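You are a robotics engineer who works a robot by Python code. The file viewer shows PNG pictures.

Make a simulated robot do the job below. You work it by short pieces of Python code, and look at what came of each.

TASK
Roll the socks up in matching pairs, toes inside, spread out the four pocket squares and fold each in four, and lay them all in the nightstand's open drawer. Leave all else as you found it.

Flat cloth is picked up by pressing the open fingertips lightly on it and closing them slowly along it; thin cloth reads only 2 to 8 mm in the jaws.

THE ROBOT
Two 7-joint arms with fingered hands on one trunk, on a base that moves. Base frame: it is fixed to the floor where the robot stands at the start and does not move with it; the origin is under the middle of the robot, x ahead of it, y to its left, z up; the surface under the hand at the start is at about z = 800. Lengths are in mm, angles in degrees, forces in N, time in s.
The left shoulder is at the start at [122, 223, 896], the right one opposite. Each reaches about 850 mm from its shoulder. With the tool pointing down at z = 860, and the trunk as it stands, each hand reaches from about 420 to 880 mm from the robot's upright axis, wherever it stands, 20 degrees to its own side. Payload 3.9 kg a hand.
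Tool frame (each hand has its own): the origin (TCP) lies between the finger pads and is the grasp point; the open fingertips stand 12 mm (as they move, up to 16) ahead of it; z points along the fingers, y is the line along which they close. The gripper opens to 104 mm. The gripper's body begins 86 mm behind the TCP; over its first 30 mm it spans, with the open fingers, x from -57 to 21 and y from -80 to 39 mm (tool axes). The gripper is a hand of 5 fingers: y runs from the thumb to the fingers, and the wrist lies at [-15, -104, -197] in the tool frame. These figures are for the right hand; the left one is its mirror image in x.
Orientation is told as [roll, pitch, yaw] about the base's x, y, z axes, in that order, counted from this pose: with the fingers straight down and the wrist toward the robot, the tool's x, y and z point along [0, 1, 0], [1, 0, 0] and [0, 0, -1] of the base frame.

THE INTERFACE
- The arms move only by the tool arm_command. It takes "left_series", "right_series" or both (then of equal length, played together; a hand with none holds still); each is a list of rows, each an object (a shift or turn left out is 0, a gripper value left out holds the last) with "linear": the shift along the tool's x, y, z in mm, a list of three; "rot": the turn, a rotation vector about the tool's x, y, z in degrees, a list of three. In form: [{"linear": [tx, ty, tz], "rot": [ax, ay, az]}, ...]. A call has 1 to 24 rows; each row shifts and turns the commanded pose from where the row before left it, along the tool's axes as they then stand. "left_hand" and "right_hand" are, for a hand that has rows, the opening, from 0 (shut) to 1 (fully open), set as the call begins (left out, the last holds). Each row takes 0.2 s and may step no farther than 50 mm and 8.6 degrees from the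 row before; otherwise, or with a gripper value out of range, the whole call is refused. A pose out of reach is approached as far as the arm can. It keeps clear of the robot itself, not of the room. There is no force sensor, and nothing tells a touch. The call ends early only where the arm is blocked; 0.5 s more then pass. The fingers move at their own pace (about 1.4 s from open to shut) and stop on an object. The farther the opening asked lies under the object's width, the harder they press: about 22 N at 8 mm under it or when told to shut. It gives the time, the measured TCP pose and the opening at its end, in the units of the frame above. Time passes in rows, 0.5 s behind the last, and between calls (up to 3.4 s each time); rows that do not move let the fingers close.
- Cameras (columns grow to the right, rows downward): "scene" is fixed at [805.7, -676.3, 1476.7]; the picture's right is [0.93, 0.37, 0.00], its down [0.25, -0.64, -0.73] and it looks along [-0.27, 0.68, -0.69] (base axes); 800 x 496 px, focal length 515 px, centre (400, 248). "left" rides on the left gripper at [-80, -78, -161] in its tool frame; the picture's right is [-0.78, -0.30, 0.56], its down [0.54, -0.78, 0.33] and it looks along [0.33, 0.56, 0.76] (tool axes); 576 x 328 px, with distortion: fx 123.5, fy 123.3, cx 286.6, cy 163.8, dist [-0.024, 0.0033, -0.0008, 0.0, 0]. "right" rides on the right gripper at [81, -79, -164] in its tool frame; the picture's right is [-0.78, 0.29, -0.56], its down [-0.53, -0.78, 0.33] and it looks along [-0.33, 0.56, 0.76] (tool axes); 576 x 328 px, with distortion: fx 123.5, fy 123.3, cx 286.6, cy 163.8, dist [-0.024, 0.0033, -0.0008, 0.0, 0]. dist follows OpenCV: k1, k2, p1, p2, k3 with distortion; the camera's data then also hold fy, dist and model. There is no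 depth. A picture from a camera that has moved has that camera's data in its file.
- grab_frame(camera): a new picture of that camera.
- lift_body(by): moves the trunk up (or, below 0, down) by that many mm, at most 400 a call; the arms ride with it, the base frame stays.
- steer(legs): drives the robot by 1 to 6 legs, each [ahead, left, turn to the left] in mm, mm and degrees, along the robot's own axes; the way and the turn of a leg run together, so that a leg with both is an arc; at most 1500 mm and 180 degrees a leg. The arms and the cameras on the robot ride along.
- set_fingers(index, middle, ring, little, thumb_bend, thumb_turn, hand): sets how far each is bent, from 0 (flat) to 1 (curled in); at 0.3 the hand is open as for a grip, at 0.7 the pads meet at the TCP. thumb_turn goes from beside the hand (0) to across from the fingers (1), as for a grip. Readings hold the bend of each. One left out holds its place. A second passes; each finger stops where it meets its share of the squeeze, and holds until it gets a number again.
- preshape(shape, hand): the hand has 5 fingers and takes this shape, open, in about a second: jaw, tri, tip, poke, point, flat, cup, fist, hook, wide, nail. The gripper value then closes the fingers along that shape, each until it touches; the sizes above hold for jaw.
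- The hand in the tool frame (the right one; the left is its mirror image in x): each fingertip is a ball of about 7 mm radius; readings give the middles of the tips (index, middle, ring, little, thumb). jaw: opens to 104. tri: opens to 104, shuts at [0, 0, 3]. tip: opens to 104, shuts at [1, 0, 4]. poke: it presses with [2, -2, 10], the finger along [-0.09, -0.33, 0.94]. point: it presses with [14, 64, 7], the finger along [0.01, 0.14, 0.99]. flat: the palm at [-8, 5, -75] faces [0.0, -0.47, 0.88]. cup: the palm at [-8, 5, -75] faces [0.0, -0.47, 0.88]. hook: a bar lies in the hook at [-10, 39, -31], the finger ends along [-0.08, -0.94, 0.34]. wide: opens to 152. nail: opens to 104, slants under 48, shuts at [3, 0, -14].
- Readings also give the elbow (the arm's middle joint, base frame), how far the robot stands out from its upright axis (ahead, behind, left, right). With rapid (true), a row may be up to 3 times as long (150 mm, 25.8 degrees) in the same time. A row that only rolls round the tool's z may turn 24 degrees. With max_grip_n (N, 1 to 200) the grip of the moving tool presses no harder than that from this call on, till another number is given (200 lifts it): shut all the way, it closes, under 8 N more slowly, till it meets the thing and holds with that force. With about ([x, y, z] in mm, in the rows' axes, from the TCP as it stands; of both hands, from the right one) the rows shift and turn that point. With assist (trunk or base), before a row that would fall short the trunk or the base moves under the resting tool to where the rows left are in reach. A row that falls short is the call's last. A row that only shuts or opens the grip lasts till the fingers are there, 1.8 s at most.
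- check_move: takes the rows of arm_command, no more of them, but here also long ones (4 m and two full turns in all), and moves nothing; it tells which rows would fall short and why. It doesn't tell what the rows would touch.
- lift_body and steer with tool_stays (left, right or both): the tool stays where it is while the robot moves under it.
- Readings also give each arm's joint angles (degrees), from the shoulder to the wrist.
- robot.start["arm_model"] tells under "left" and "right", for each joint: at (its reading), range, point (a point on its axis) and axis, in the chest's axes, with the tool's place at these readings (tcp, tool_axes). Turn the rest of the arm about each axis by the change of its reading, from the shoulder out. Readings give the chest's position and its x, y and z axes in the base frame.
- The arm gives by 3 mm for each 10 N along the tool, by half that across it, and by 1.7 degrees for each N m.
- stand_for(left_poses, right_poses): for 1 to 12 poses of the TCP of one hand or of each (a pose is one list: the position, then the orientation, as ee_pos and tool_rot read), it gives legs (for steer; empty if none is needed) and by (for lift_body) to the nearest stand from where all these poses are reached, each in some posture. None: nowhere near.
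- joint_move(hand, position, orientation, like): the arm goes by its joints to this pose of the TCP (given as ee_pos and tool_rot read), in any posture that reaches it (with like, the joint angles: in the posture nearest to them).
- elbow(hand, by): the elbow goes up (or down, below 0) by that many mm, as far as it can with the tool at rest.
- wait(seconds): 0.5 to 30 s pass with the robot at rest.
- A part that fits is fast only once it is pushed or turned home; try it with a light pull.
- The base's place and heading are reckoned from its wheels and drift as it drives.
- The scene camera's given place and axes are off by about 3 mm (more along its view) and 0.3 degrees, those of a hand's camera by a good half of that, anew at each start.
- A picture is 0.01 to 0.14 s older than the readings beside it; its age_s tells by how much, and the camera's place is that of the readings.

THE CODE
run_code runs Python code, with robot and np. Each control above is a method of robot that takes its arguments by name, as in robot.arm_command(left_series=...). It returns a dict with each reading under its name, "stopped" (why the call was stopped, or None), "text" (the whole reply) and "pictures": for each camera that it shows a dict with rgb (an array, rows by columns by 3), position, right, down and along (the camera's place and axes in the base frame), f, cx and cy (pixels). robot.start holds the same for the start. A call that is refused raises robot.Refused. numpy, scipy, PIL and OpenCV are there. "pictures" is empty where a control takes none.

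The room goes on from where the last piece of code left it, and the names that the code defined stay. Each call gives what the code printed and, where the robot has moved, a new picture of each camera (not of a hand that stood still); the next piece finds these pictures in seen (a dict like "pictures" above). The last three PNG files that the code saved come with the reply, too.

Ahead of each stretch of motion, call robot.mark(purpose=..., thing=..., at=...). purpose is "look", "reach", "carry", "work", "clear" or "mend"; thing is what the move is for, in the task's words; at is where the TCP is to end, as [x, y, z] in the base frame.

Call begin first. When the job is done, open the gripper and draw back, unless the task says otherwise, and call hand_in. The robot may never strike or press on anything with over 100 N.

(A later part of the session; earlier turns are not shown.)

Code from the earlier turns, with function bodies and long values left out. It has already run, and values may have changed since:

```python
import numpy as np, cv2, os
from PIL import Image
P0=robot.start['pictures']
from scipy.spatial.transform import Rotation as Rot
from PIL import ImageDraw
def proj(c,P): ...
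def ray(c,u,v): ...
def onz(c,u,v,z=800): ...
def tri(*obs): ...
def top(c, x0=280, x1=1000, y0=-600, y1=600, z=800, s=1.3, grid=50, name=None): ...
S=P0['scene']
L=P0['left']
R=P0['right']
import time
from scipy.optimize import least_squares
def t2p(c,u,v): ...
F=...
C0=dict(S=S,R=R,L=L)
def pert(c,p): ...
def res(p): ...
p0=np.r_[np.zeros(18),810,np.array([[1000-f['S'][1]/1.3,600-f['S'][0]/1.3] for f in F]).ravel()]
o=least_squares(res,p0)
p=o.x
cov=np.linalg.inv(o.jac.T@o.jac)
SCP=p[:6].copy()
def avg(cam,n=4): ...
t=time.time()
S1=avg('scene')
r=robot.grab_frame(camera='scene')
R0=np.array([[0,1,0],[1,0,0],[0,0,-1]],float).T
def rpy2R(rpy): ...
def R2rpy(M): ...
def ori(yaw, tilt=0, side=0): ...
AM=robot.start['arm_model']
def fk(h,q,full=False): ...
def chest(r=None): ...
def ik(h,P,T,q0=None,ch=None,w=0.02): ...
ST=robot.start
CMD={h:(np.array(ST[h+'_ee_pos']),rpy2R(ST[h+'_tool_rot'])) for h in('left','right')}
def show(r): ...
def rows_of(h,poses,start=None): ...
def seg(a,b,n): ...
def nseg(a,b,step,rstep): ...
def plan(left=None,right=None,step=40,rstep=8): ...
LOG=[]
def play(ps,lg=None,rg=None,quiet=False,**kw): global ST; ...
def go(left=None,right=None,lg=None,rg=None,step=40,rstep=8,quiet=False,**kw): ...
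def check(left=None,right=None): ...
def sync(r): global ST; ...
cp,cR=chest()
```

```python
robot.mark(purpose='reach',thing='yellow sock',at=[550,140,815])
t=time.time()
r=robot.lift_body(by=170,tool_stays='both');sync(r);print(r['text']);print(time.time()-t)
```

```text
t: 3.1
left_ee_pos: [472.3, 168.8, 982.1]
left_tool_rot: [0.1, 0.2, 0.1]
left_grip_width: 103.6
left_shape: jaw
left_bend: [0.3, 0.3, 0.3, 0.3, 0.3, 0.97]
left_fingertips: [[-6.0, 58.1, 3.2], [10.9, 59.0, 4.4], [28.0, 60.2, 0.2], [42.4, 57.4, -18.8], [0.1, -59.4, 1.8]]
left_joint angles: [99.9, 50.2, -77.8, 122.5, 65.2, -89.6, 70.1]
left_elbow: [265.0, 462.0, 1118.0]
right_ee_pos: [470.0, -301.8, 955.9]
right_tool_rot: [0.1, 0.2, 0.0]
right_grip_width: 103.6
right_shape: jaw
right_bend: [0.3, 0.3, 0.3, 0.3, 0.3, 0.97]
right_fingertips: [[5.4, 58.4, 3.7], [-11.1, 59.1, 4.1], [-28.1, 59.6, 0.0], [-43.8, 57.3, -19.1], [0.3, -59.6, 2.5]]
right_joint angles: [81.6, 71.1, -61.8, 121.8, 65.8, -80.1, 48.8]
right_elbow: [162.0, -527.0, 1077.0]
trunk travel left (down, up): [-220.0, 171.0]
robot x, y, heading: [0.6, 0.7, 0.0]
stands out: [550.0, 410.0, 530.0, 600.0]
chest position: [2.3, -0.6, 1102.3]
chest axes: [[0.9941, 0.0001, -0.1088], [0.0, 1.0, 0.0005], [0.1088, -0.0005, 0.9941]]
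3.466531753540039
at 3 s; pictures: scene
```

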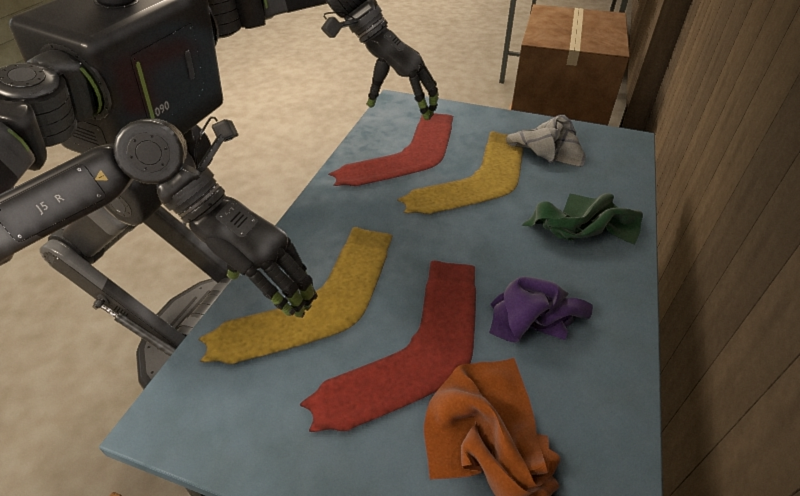

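```python
for h,P,T in [('left',[652,362,815],ori(0)),('right',[548,135,815],ori(45)),('left',[489,-86,815],ori(0)),('right',[385,-310,815],ori(45)),
              ('right',[350,-340,815],ori(45,-30)),('right',[400,-300,830],ori(45,60)),('right',[490,-100,830],ori(95,60)),('right',[490,-100,830],ori(95,-30)),('right',[500,-720,720],ori(-20))]:
    print(h,P,ik(h,P,T))
check(left=[([652,362,860],ori(0)),([652,362,815],ori(0)),([652,362,950],ori(0)),([520,-86,950],ori(0)),([489,-86,820],ori(0))],
      right=[([548,135,860],ori(45)),([548,135,815],ori(45)),([548,135,950],ori(45)),([415,-310,950],ori(45)),([385,-310,820],ori(45))])
def crop(c,u0,v0,u1,v1,s=4,name='crop.png',marks=None):
    im=Image.fromarray(c['rgb']).crop((u0,v0,u1,v1)).resize(((u1-u0)*s,(v1-v0)*s),Image.BICUBIC)
    d=ImageDraw.Draw(im)
    for P in marks or []:
        u,v=proj(c,P);u=(u+.5-u0)*s;v=(v+.5-v0)*s
        d.ellipse([u-3,v-3,u+3,v+3],outline=(0,255,255))
    if name:im.save(name)
    return im
S1=avg('scene')
crop(S1,180,200,500,450,5)
```

```text
left [652, 362, 815] (array([ 82.,  50., -82.,  70.,  67., -50.,  26.]), 0.0, 0.0, array([ 258.,  462., 1045.]))
right [548, 135, 815] (array([ 78.,   3., -79.,  73.,  54., -60.,  26.]), 0.0, 0.0, array([ 353., -222., 1000.]))
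left [489, -86, 815] (array([ 85.,   5., -93.,  93.,  42., -87.,  92.]), 0.0, 0.0, array([ 361.,  230., 1035.]))
right [385, -310, 815] (array([ 65.,  87., -75., 122.,  89., -41., -14.]), 0.0, 0.0, array([  72., -549., 1084.]))
right [350, -340, 815] (array([ 49., 102., -85., 118.,  21.,  27.,  43.]), 0.0, 0.0, array([   8., -548., 1134.]))
right [400, -300, 830] (array([  87.,   45.,  -91.,   93.,   85., -106.,    4.]), 0.0, 0.0, array([ 283., -440., 1059.]))
right [490, -100, 830] (array([  90.,    8.,  -96.,   76.,   76., -102.,  -27.]), 0.0, 0.0, array([ 364., -251., 1063.]))
right [490, -100, 830] (array([ 48.,  32., -34.,  80., 109., -79., -72.]), 0.0, 0.0, array([ 240., -388.,  898.]))
right [500, -720, 720] (array([ 54.,  60., -44.,  28.,  90., -42., -28.]), 0.1, 0.0, array([ 180., -500.,  992.]))
every row is in reach
left fingertips at the last pose, as now bent (base frame): [[546.0, -92.0, 820.0], [548.0, -75.0, 819.0], [549.0, -58.0, 823.0], [545.0, -43.0, 842.0], [429.0, -86.0, 821.0]]
right fingertips at the last pose, as now bent (base frame): [[421.0, -265.0, 819.0], [434.0, -276.0, 818.0], [446.0, -288.0, 823.0], [455.0, -300.0, 842.0], [343.0, -352.0, 820.0]]
at 3 s; pictures: scene, crop.png
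```

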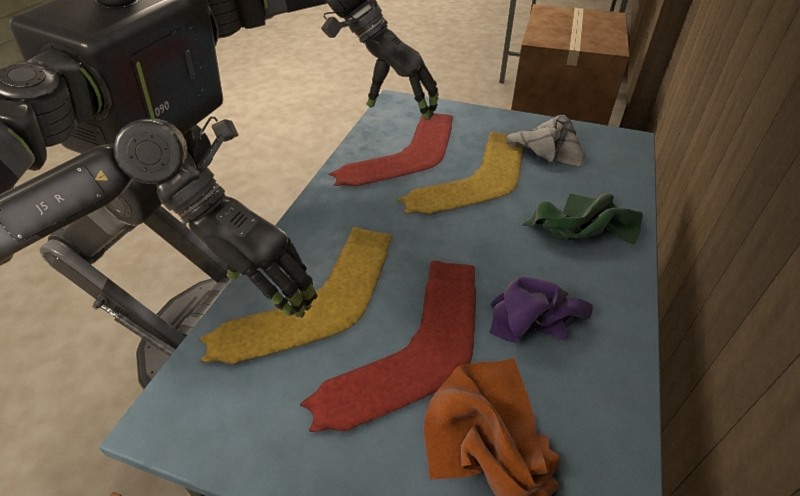

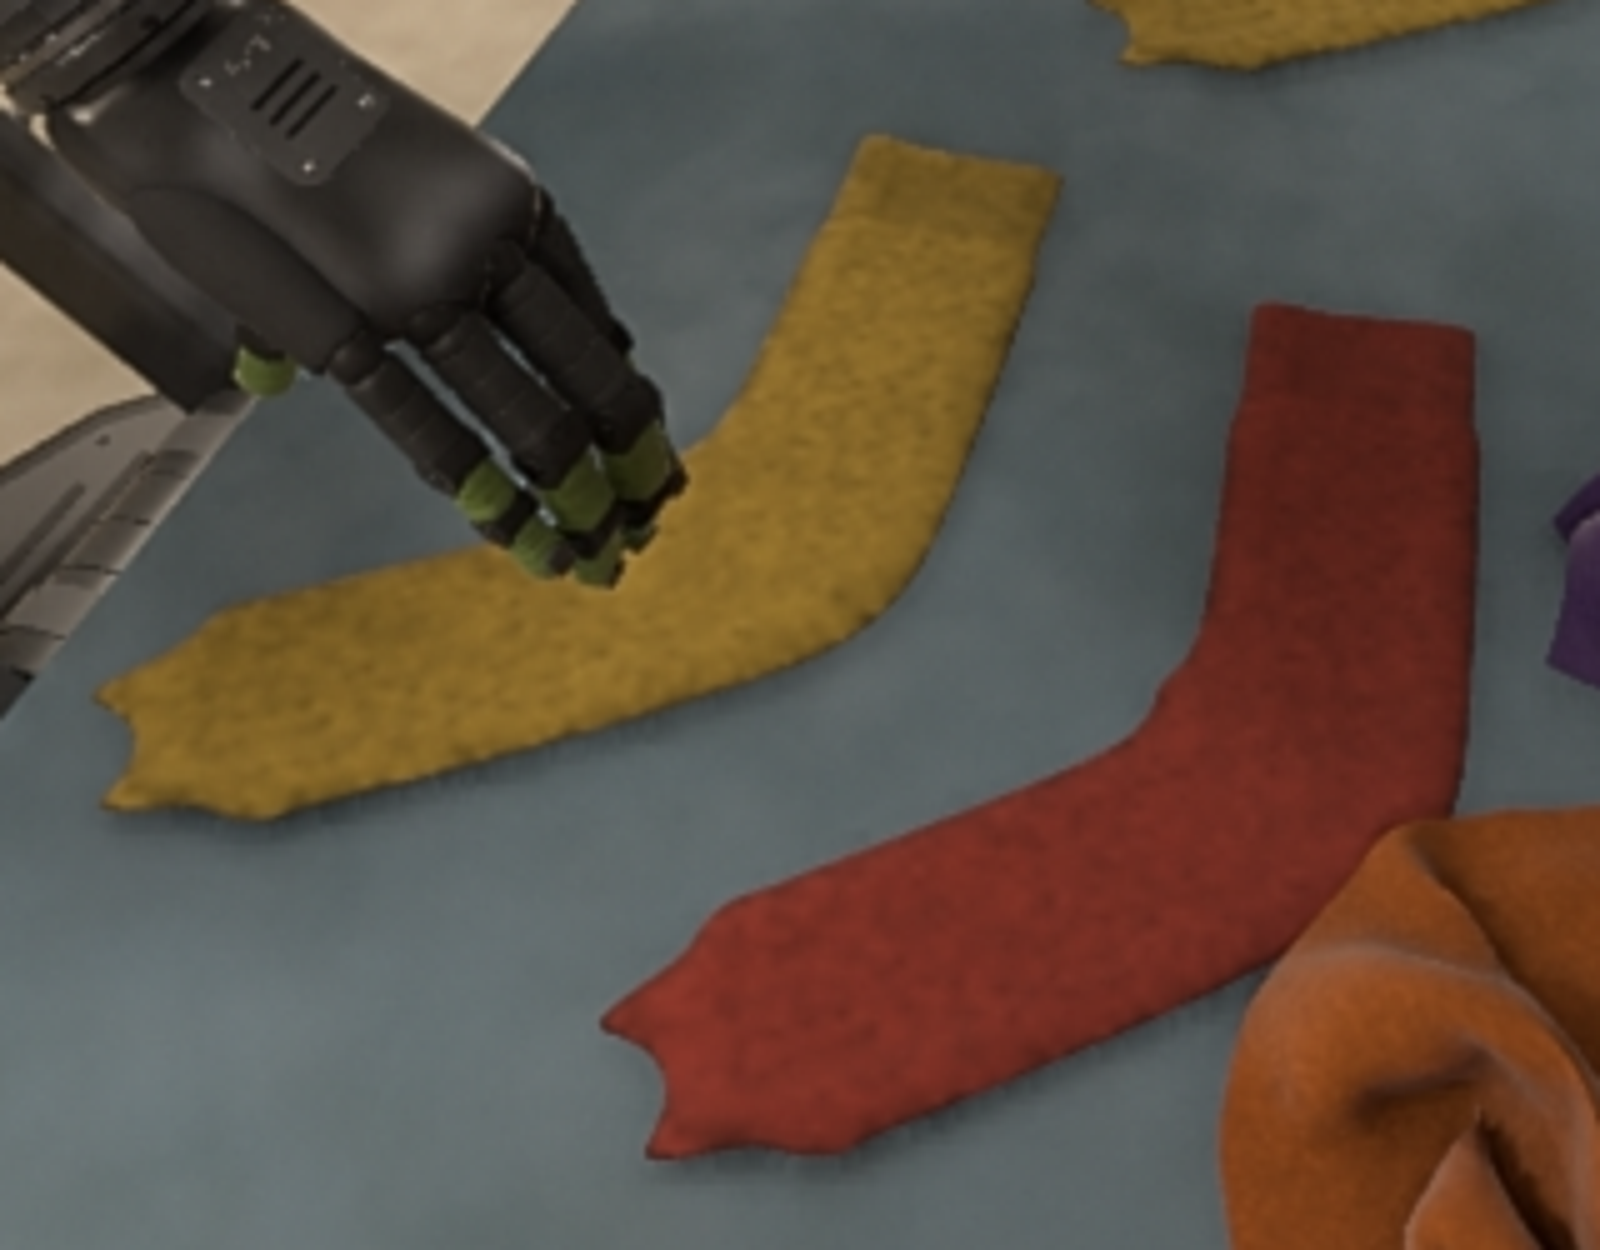

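```python
robot.mark(purpose='reach',thing='yellow sock',at=[544,137,820])
GL=np.array([658,360,0.]);GR=np.array([544.4,136.5,0]);Z=np.array([0,0,1.])
t=time.time()
r=go(left=[(GL+[-15,-15,895],ori(4)),(GL+Z*845,ori(4))],right=[(GR+[-6,-35,885],ori(42)),(GR+Z*845,ori(42))],lg=0.42,rg=0.42,step=[42,25])
print(time.time()-t);print(r['left_fingertips'],r['right_fingertips'],r['chest position'])
```

```text
t 6.9 stopped None
left [657.9, 360.6, 847.7] [-0.1, 0.2, 3.8] w 44.9 err [-0.1  0.6  2.7] bend [0.53, 0.53, 0.53, 0.53, 0.52, 1.0] q [84, 50, -80, 72, 64, -56, 31]
right [544.8, 136.9, 847.0] [-0.3, 0.0, 41.9] w 43.2 err [0.4 0.4 2. ] bend [0.53, 0.53, 0.53, 0.53, 0.54, 1.0] q [80, 3, -78, 77, 53, -65, 32]
5.343059301376343
[[-5.7, 28.9, 3.9], [10.6, 29.1, 4.2], [27.1, 29.4, 0.0], [42.0, 31.0, -12.5], [0.0, -29.0, 2.9]] [[5.3, 29.3, 4.4], [-11.2, 28.6, 4.1], [-26.7, 28.6, -0.4], [-43.3, 31.9, -11.9], [0.1, -29.4, 2.9]] [3.1, 2.1, 1104.7]
at 7 s; pictures: scene, right, left
```

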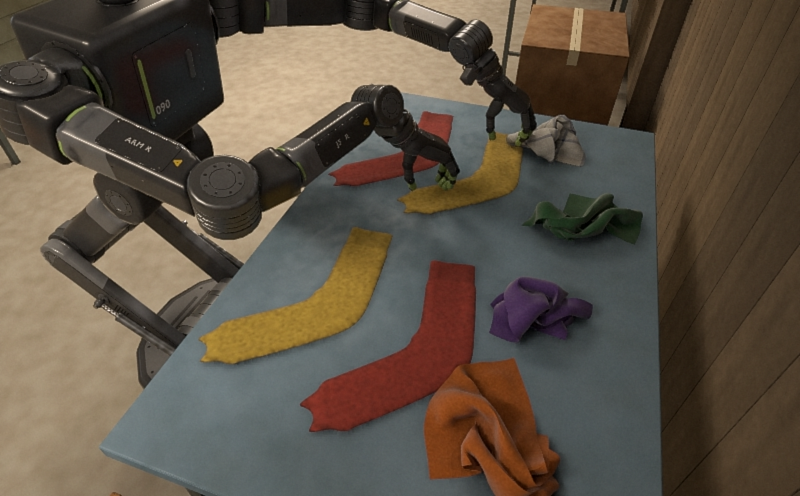

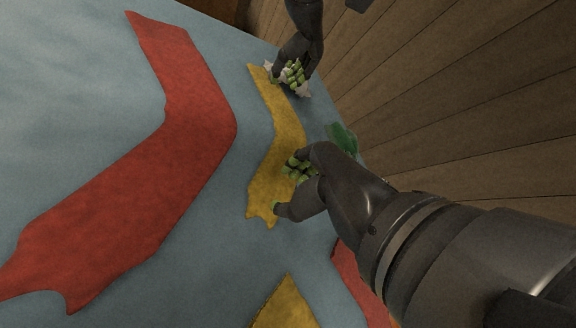

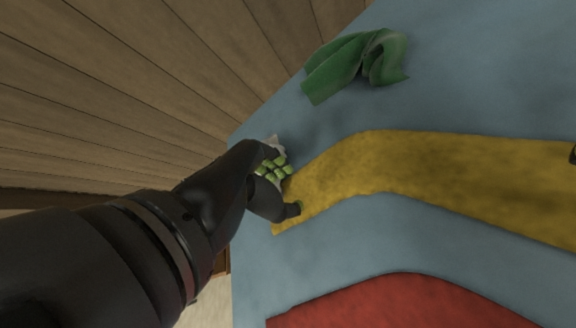

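```python
r=robot.grab_frame(camera='right');print(r.keys())
CAMOFF={}
for h in('left','right'):
    c=P0[h];P=np.array(robot.start[h+'_ee_pos']);T=rpy2R(robot.start[h+'_tool_rot'])
    CAMOFF[h]=(T.T@(c['position']-P),T.T@np.array([c['right'],c['down'],c['along']]).T)
def tcp_from(c,h):
    T=np.array([c['right'],c['down'],c['along']]).T@np.linalg.inv(CAMOFF[h][1])
    return c['position']-T@CAMOFF[h][0],T
Lc=avg('left',3);Rc=avg('right',3);S1=avg('scene',3)
for h,c in(('left',Lc),('right',Rc)): P,T=tcp_from(c,h);print(h,P.round(1),R2rpy(T).round(1))
def tips(h,r=None):
    r=r or ST;P=np.array(r[h+'_ee_pos']);T=rpy2R(r[h+'_tool_rot']);return np.array(r[h+'_fingertips'])@T.T+P
def cat(ims,name,ax=1):
    if ax==1:
        H=max(i.height for i in ims);o=Image.new('RGB',(sum(i.width for i in ims),H));x=0
        for i in ims:o.paste(i,(x,0));x+=i.width
    else:
        W=max(i.width for i in ims);o=Image.new('RGB',(W,sum(i.height for i in ims)));y=0
        for i in ims:o.paste(i,(0,y));y+=i.height
    if name:o.save(name)
    return o
cat([top(c,450,760,40,500,808,1.5) for c in(Lc,Rc)],'a.png')
crop(S1,380,90,600,230,7,'b.png',marks=list(tips('left'))+list(tips('right')))
```

```text
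dict_keys(['stopped', 'text', 'taken', 'pictures'])
left [658.6 362.6 847.1] [-0.1  0.2  3.9]
right [545.3 137.3 846.2] [-0.4  0.  41.9]
at 7 s; pictures: a.png, b.png
```

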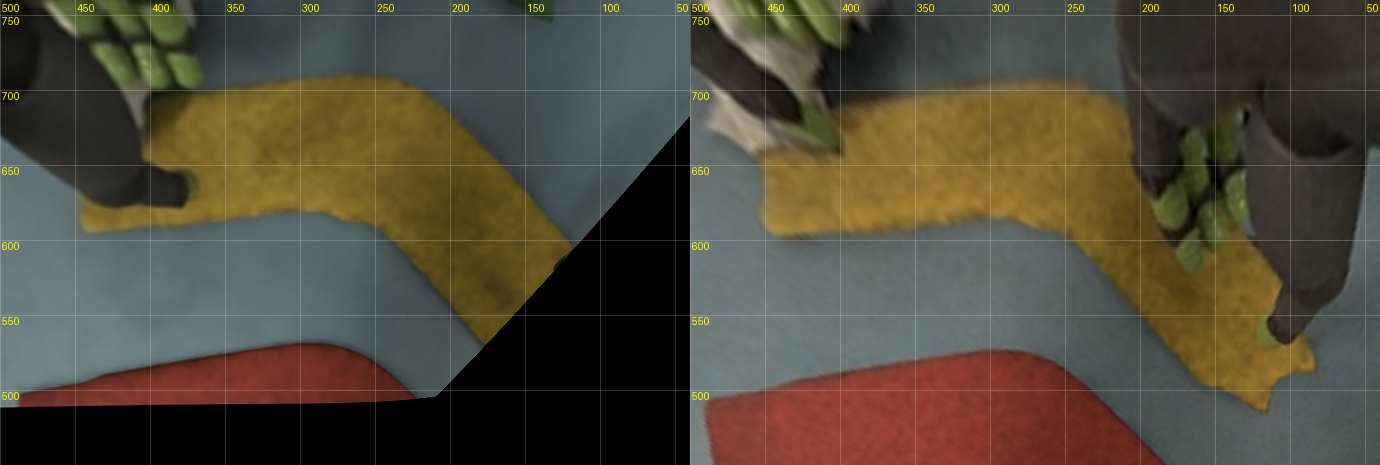

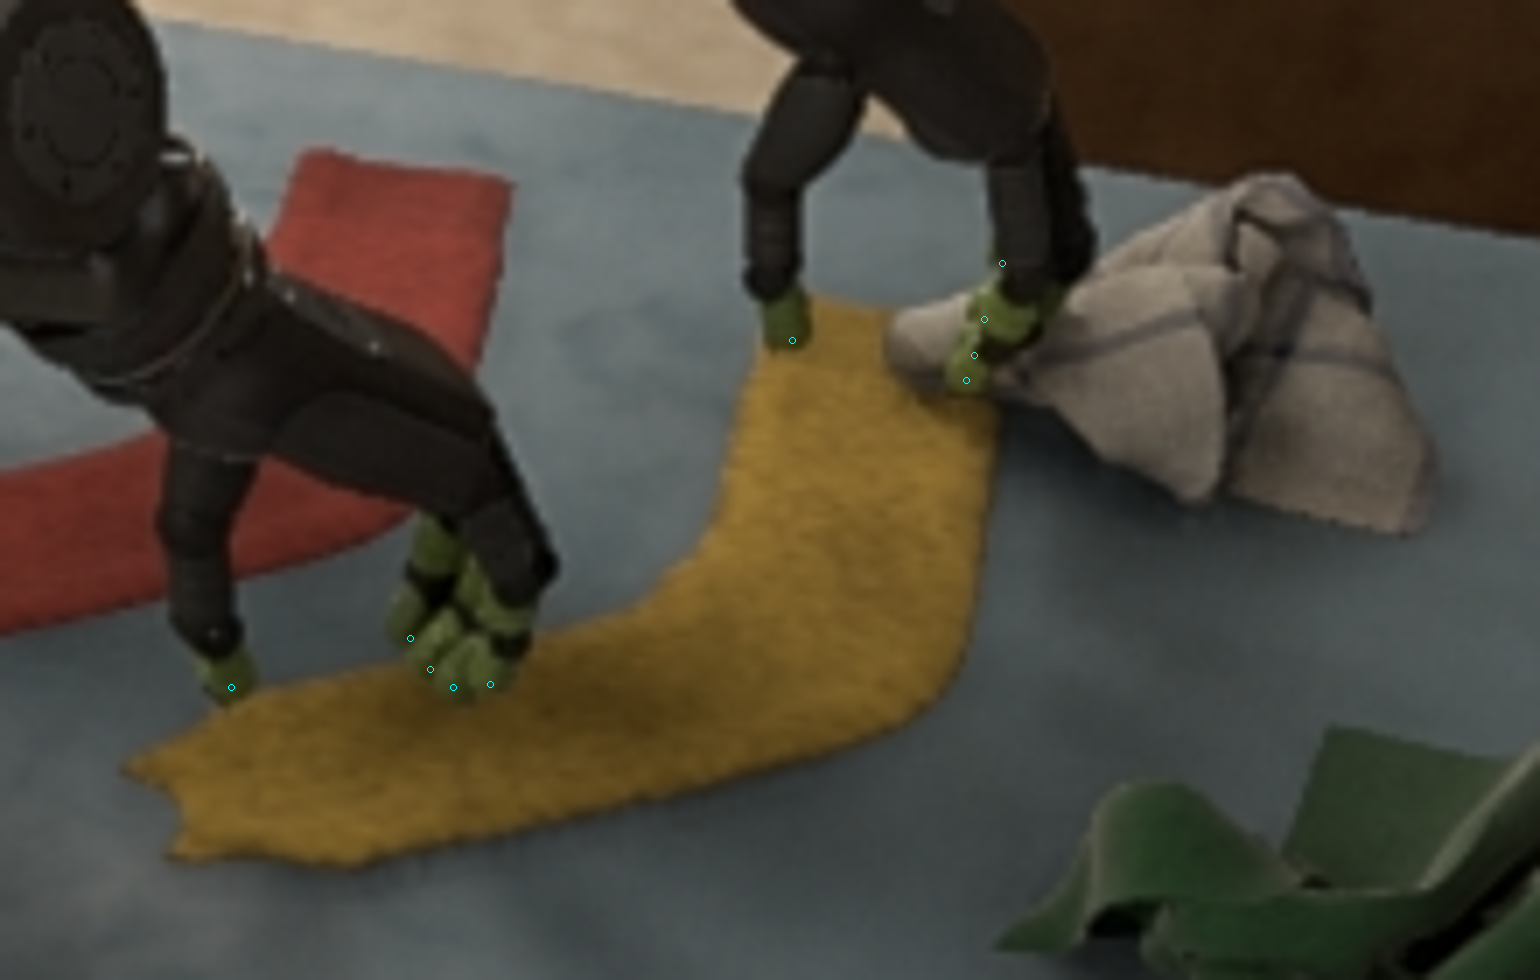

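```python
GL=np.array([658,352,0.])
r=go(left=[(GL+Z*824,ori(4)),(GL+Z*818,ori(4))],right=[(GR+Z*824,ori(42)),(GR+Z*818,ori(42))],step=[11,3])
print(r['chest position'],r['left_fingertips'],r['right_fingertips'])
r=go(left=[(GL+Z*815,ori(4))],right=[(GR+Z*815,ori(42))],step=3)
print(r['chest position'],r['left_fingertips'],r['right_fingertips'])
```

```text
t 8.3 stopped None
left [657.3, 352.7, 820.3] [-0.1, 0.2, 3.8] w 44.9 err [-0.7  0.7  2.3] bend [0.53, 0.53, 0.53, 0.53, 0.52, 1.0] q [83, 49, -83, 72, 63, -53, 34]
right [545.0, 136.8, 820.2] [-0.3, -0.1, 41.9] w 43.2 err [0.6 0.3 2.2] bend [0.53, 0.53, 0.53, 0.53, 0.54, 1.0] q [78, 3, -79, 76, 51, -63, 32]
[3.6, 2.1, 1103.8] [[-5.7, 28.9, 3.9], [10.6, 29.1, 4.2], [27.1, 29.4, 0.0], [42.0, 31.0, -12.5], [0.0, -29.0, 2.9]] [[5.3, 29.3, 4.4], [-11.2, 28.6, 4.1], [-26.7, 28.6, -0.4], [-43.3, 31.9, -11.9], [0.1, -29.4, 2.9]]
t 9.0 stopped None
left [657.7, 352.3, 817.5] [-0.1, 0.2, 3.8] w 44.9 err [-0.3  0.3  2.5] bend [0.53, 0.53, 0.53, 0.53, 0.52, 1.0] q [83, 49, -83, 72, 63, -52, 34]
right [544.9, 136.9, 816.7] [-0.3, 0.0, 41.9] w 43.2 err [0.5 0.4 1.7] bend [0.53, 0.53, 0.53, 0.53, 0.54, 1.0] q [77, 3, -79, 76, 50, -62, 32]
[3.6, 2.1, 1103.7] [[-5.7, 28.9, 3.9], [10.6, 29.1, 4.2], [27.1, 29.4, 0.0], [42.0, 31.0, -12.5], [0.0, -29.0, 2.9]] [[5.3, 29.3, 4.4], [-11.2, 28.6, 4.1], [-26.7, 28.6, -0.4], [-43.3, 31.9, -11.9], [0.1, -29.4, 2.9]]
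at 9 s; pictures: scene, right, left
```

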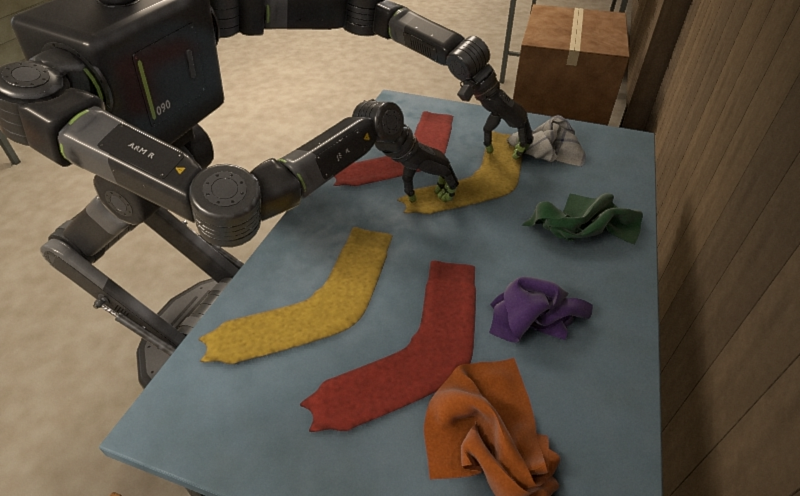

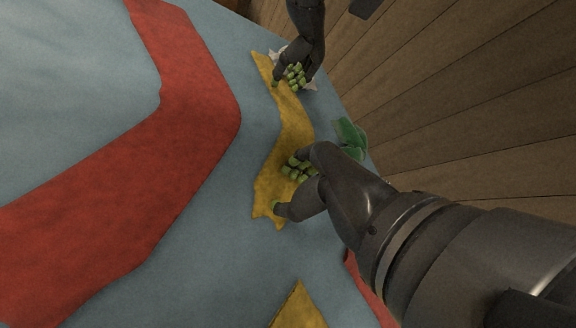

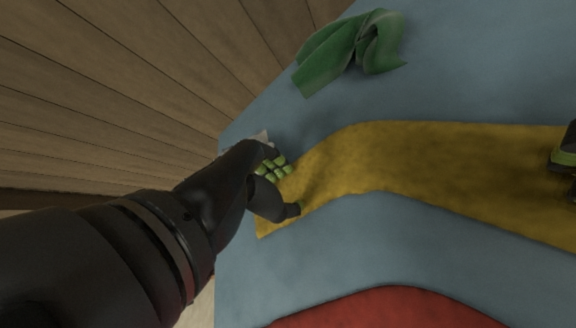

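```python
zl=zr=815
for i in range(4):
    el=ST['left_ee_pos'][2]-CMD['left'][0][2];er=ST['right_ee_pos'][2]-CMD['right'][0][2]
    if el>3.4 and er>3.0:break
    if el<=3.4: zl-=2.5
    if er<=3.0: zr-=2.5
    r=go(left=[(GL+Z*zl,ori(4))],right=[(GR+Z*zr,ori(42))],step=3)
    print(r['left_fingertips'],r['right_fingertips'])
```

```text
t 9.7 stopped None
left [657.7, 352.9, 814.8] [-0.1, 0.2, 3.8] w 44.9 err [-0.3  0.9  2.3] bend [0.53, 0.53, 0.53, 0.53, 0.52, 1.0] q [82, 49, -83, 72, 63, -52, 34]
right [544.6, 136.6, 814.9] [-0.3, 0.0, 41.9] w 43.2 err [0.2 0.1 2.4] bend [0.53, 0.53, 0.53, 0.53, 0.54, 1.0] q [77, 3, -79, 76, 50, -62, 32]
[[-5.7, 28.9, 3.9], [10.6, 29.1, 4.2], [27.1, 29.4, 0.0], [42.0, 31.0, -12.5], [0.0, -29.0, 2.9]] [[5.3, 29.3, 4.4], [-11.2, 28.6, 4.1], [-26.7, 28.6, -0.4], [-43.3, 31.9, -11.9], [0.1, -29.4, 2.9]]
t 10.4 stopped None
left [657.6, 352.3, 813.2] [-0.1, 0.0, 3.8] w 44.9 err [-0.4  0.3  3.2] bend [0.53, 0.53, 0.53, 0.53, 0.52, 1.0] q [82, 49, -83, 72, 62, -52, 34]
right [544.7, 137.1, 813.6] [-0.3, -0.1, 41.9] w 43.6 err [0.3 0.6 3.6] bend [0.53, 0.53, 0.53, 0.53, 0.53, 1.0] q [77, 3, -79, 76, 50, -62, 32]
[[-5.7, 28.9, 3.9], [10.6, 29.1, 4.2], [27.1, 29.4, 0.0], [42.0, 31.0, -12.5], [0.0, -29.0, 2.9]] [[5.3, 29.3, 4.4], [-11.2, 28.6, 4.1], [-26.7, 28.6, -0.4], [-43.3, 31.9, -11.9], [0.1, -29.4, 2.9]]
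t 11.2 stopped None
left [658.4, 352.1, 813.0] [-0.2, -0.3, 3.8] w 43.6 err [0.4 0.1 5.5] bend [0.54, 0.54, 0.53, 0.53, 0.52, 1.0] q [82, 49, -83, 71, 62, -51, 34]
right [544.6, 137.0, 813.6] [-0.3, -0.1, 41.9] w 43.6 err [0.2 0.5 3.6] bend [0.53, 0.53, 0.53, 0.53, 0.53, 1.0] q [77, 3, -79, 76, 50, -62, 32]
[[-6.0, 27.6, 4.3], [10.8, 27.8, 3.4], [27.1, 29.4, 0.0], [42.0, 31.0, -12.5], [0.0, -29.0, 2.9]] [[5.3, 29.3, 4.4], [-11.2, 28.6, 4.1], [-26.7, 28.6, -0.4], [-43.3, 31.9, -11.9], [0.1, -29.4, 2.9]]
at 11 s; pictures: scene, right, left
```

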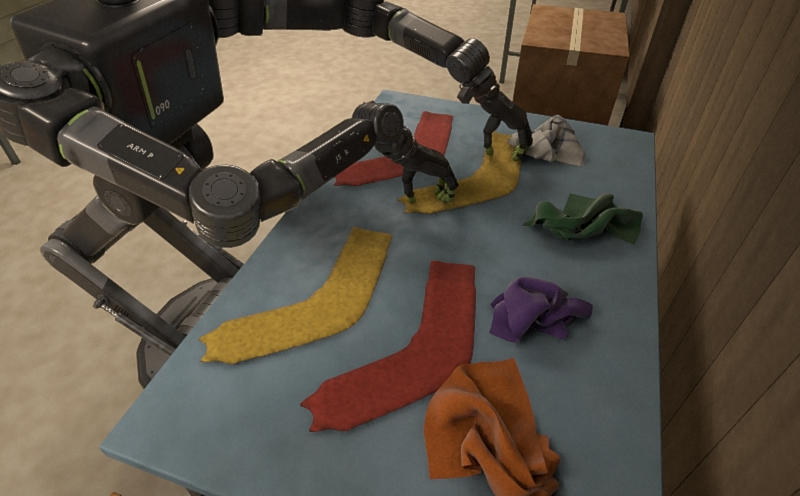

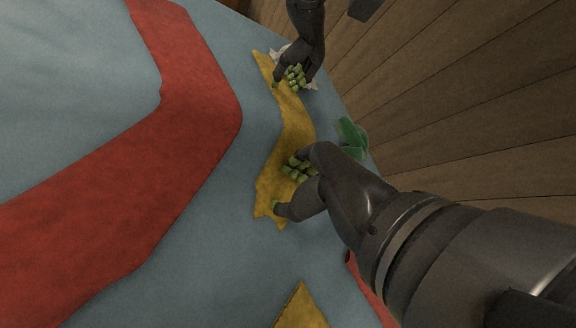

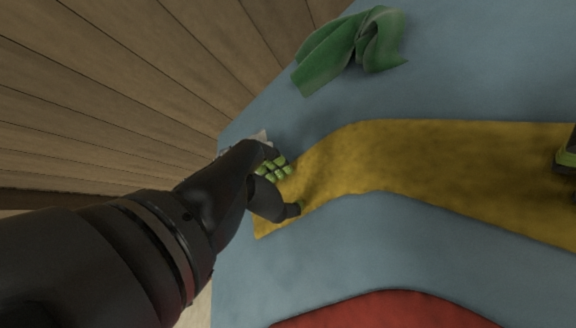

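```python
for h in CMD: CMD[h]=(CMD[h][0]+[0,0,2.2],CMD[h][1])
def hd(a): return np.array([np.cos(np.radians(a)),np.sin(np.radians(a)),0])
GR2=GR+hd(42)*10
psL=[(GL+Z*811,ori(4,-1.3))]*7
psR=seg((GR+Z*811,ori(42,-1.3)),(GR2+Z*811,ori(42,-1.3)),7)
r=play(dict(left=psL,right=psR),lg=0,rg=0,max_grip_n=7)
print(r['left_fingertips'],r['right_fingertips'])
def views(name='v.png',box=None,s=5,n=2,hands=('left','right')):
    global Sc,Lc,Rc
    Sc=avg('scene',n);ims=[]
    if 'left' in hands: Lc=avg('left',n);ims.append(crop(Lc,200,110,400,270,4,None))
    if 'right' in hands: Rc=avg('right',n);ims.append(crop(Rc,176,110,376,270,4,None))
    if box: crop(Sc,*box,s,'s_'+name)
    if ims: cat(ims,'h_'+name)
views(box=(380,90,600,230),s=7)
```

```text
t 13.2 stopped None
left [657.9, 351.8, 814.5] [0.0, -1.4, 3.8] w 0.0 err [-0.1 -0.2  3.5] bend [0.7, 0.71, 0.71, 0.71, 0.7, 1.0] q [82, 49, -83, 73, 61, -51, 36]
right [551.1, 144.1, 814.4] [-0.1, -1.4, 42.0] w 0.0 err [-0.7  0.9  3.4] bend [0.7, 0.71, 0.71, 0.72, 0.69, 1.0] q [77, 2, -79, 74, 50, -60, 31]
[[-6.3, 2.1, 4.4], [10.1, 2.9, 5.1], [27.2, 2.0, 0.8], [42.2, 4.0, -11.7], [-0.3, -16.7, 4.1]] [[6.1, 4.3, 4.4], [-10.5, 2.8, 5.5], [-28.1, 1.1, 0.9], [-41.8, 2.2, -13.0], [0.1, -11.8, 4.3]]
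at 14 s; pictures: scene, right, left, s_v.png, h_v.png
```

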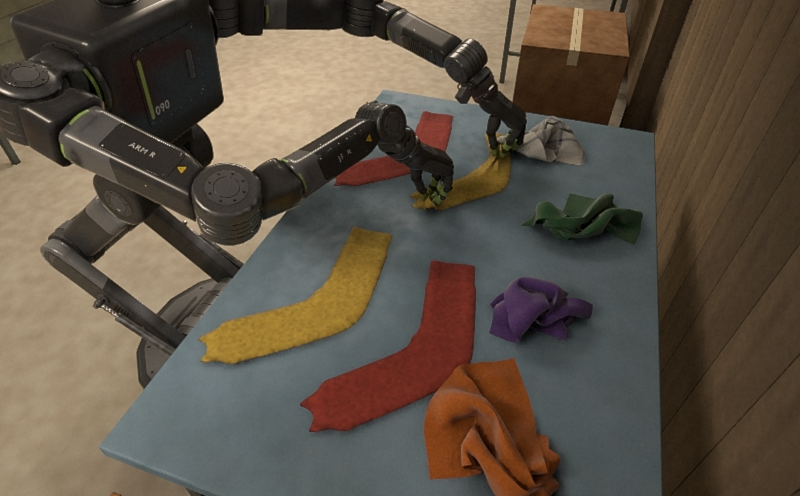

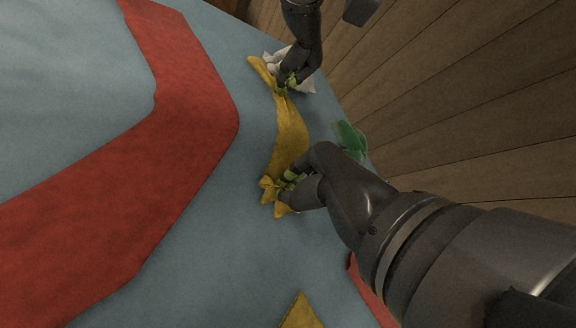

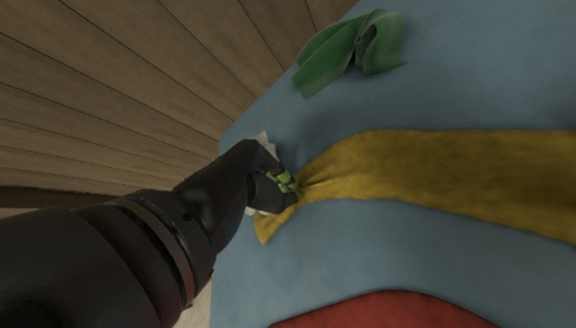

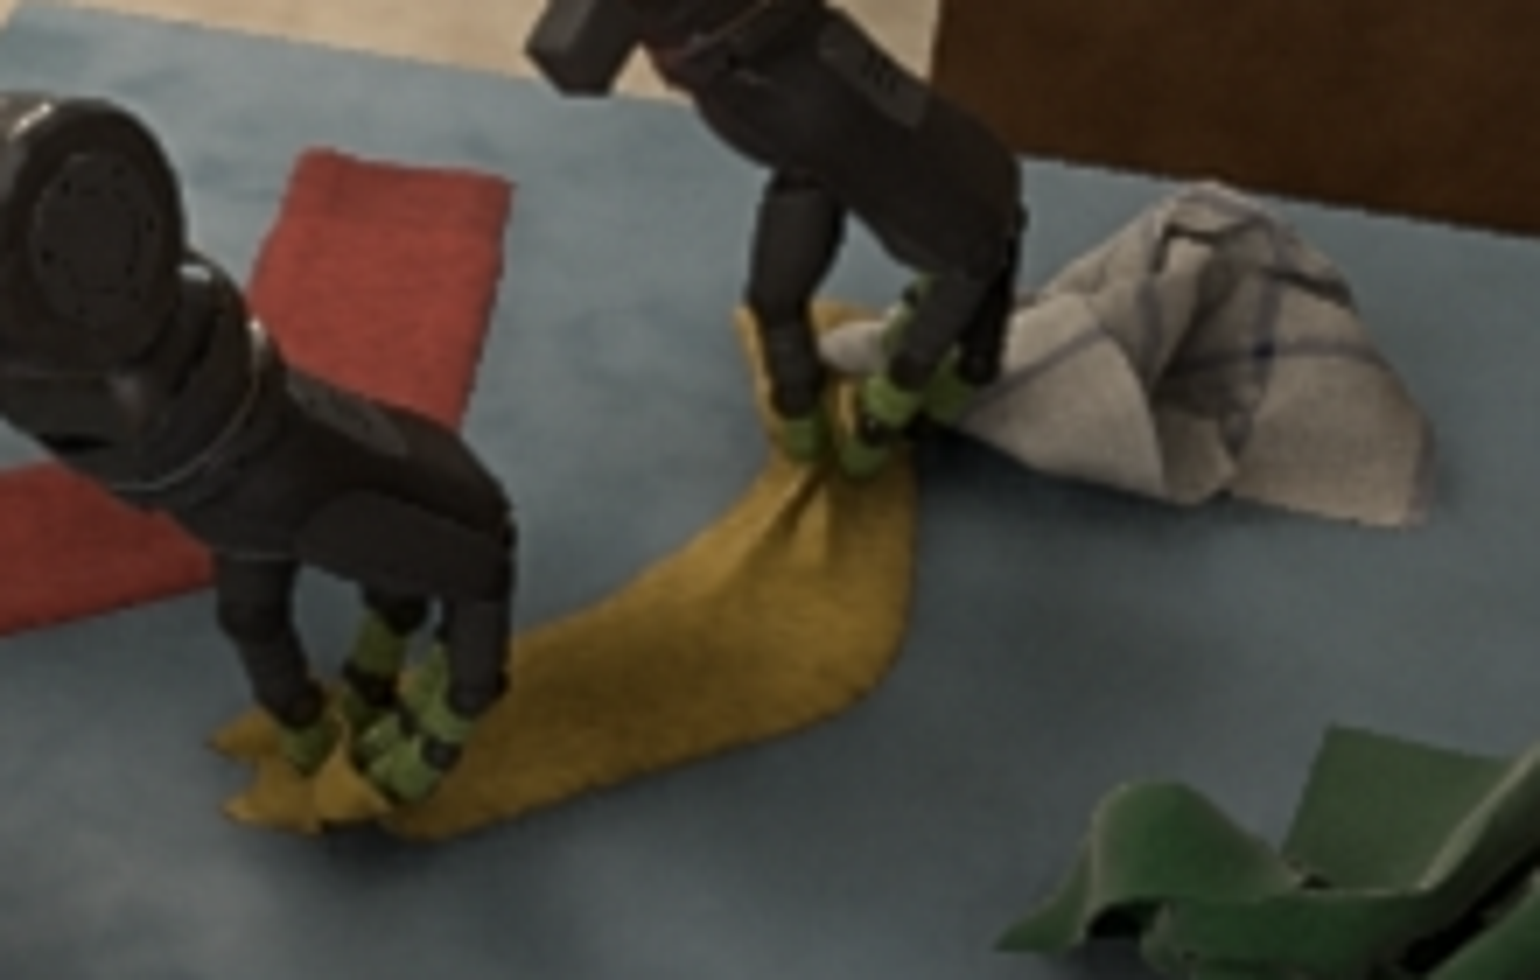

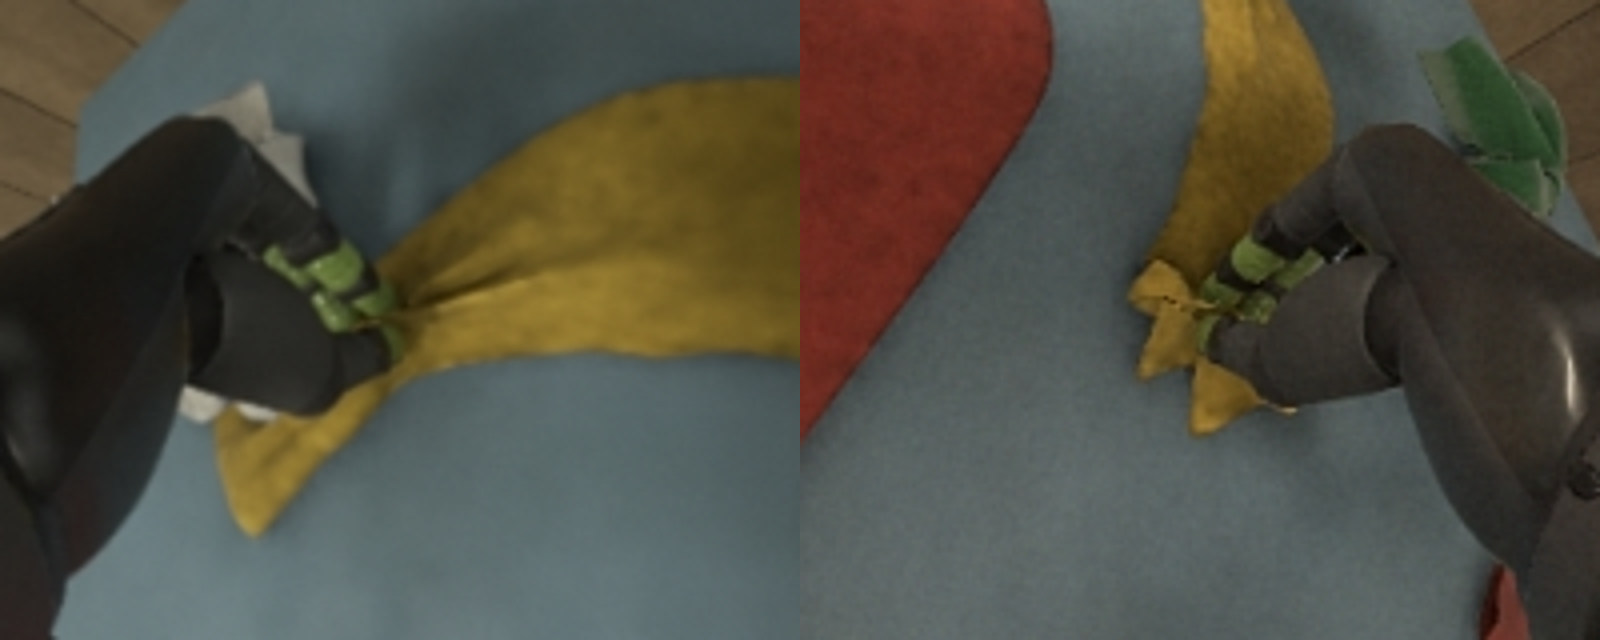

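```python
robot.mark(purpose='carry',thing='yellow sock',at=[390,-305,820])
PL=GL+Z*814;PR=GR2+Z*814
ds=[np.array(d,float) for d in([-2,-4,10],[-15,-55,35],[-40,-150,120],[-70,-330,135])]
r=go(left=[(PL+d,ori(4)) for d in ds],right=[(PR+d,ori(42)) for d in ds],step=[6,18,28,35])
print(r['left_fingertips'],r['right_fingertips'])
views(box=(250,80,600,330),s=4)
```

```text
t 18.6 stopped None
left [586.7, 21.7, 949.0] [0.1, 0.0, 3.9] w 0.0 err [-1.3 -0.3  0. ] bend [0.71, 0.71, 0.72, 0.71, 0.67, 1.0] q [96, 18, -82, 88, 54, -87, 72]
right [481.5, -186.7, 949.9] [0.0, 0.0, 42.0] w 0.0 err [-0.3  0.1  0.9] bend [0.7, 0.71, 0.72, 0.72, 0.7, 1.0] q [80, 57, -61, 114, 80, -71, 12]
[[-5.1, -1.4, 3.1], [11.4, 2.8, 3.5], [27.3, -1.0, 0.9], [42.9, 1.8, -11.9], [-0.4, -15.5, 4.8]] [[6.1, 4.3, 4.4], [-10.7, 2.1, 5.2], [-26.8, -0.3, 1.1], [-40.9, 0.8, -12.8], [0.6, -9.8, 4.8]]
at 19 s; pictures: scene, right, left, s_v.png, h_v.png
```

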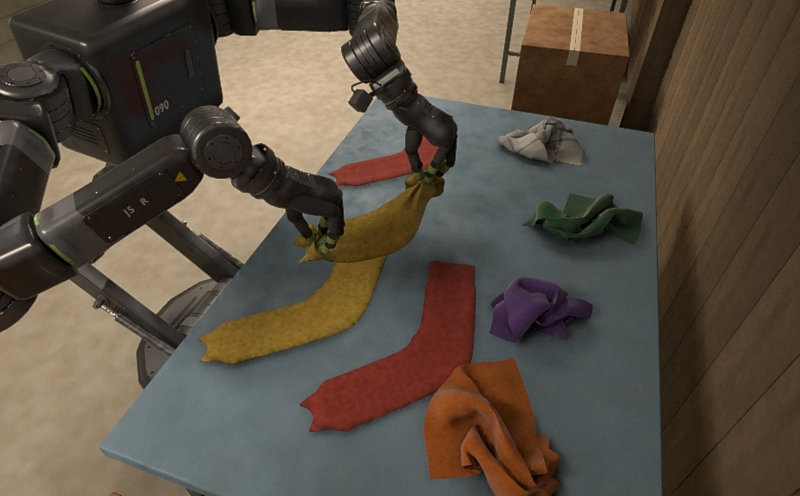

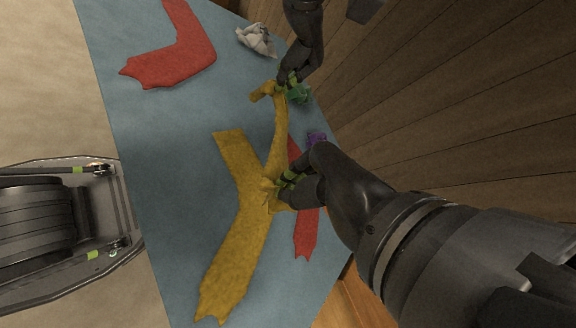

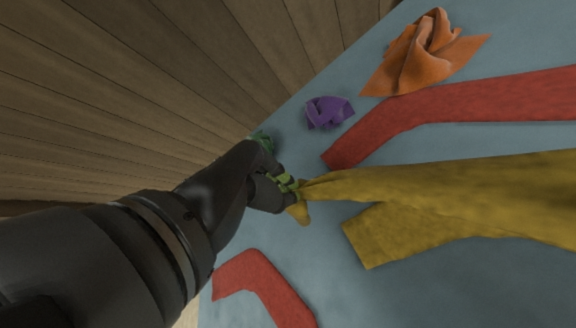

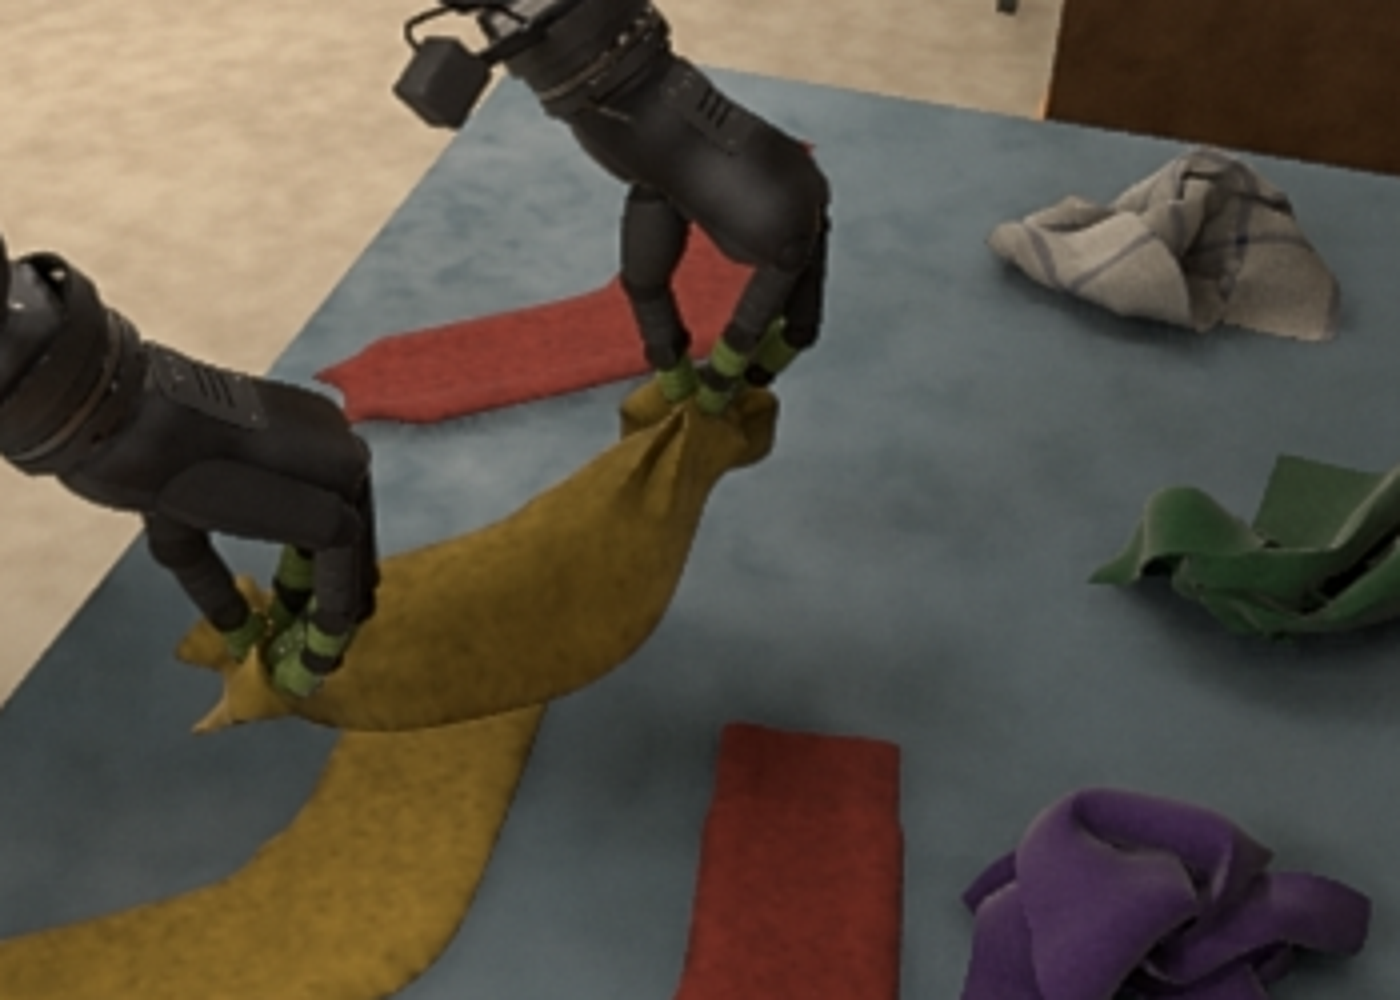

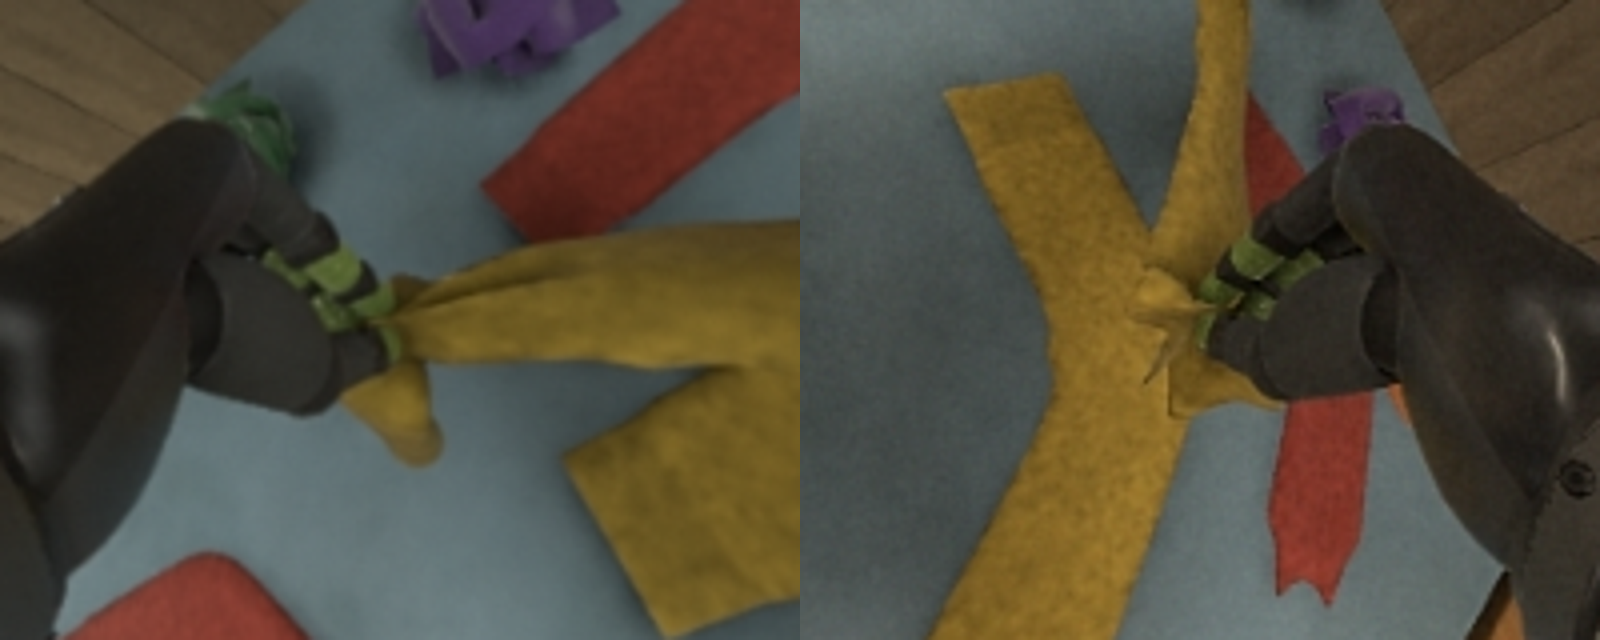

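```python
T0=np.array([-163,-447,0.])
dl=[[22,58,80],[14,32,48],[5,12,22],[0,0,8]]
dr=[[35,52,80],[22,26,48],[8,9,22],[0,0,8]]
r=go(left=[(PL+T0+d,ori(4)) for d in dl],right=[(PR+T0+d,ori(42)) for d in dr],step=[28,16,12,8])
views(box=(170,190,480,400),s=5)
top(Sc,280,700,-450,100,805,2,name='top.png')
```

```text
t 22.1 stopped None
left [494.2, -96.0, 821.2] [0.1, 0.0, 3.9] w 0.0 err [-0.8 -1.  -0.8] bend [0.71, 0.71, 0.72, 0.71, 0.67, 1.0] q [85, 2, -92, 91, 42, -90, 94]
right [388.3, -303.4, 822.5] [0.0, 0.0, 42.0] w 0.0 err [-0.5  0.4  0.5] bend [0.7, 0.71, 0.72, 0.72, 0.7, 1.0] q [57, 87, -66, 124, 83, -42, -6]
at 23 s; pictures: scene, right, left, s_v.png, h_v.png, top.png
```

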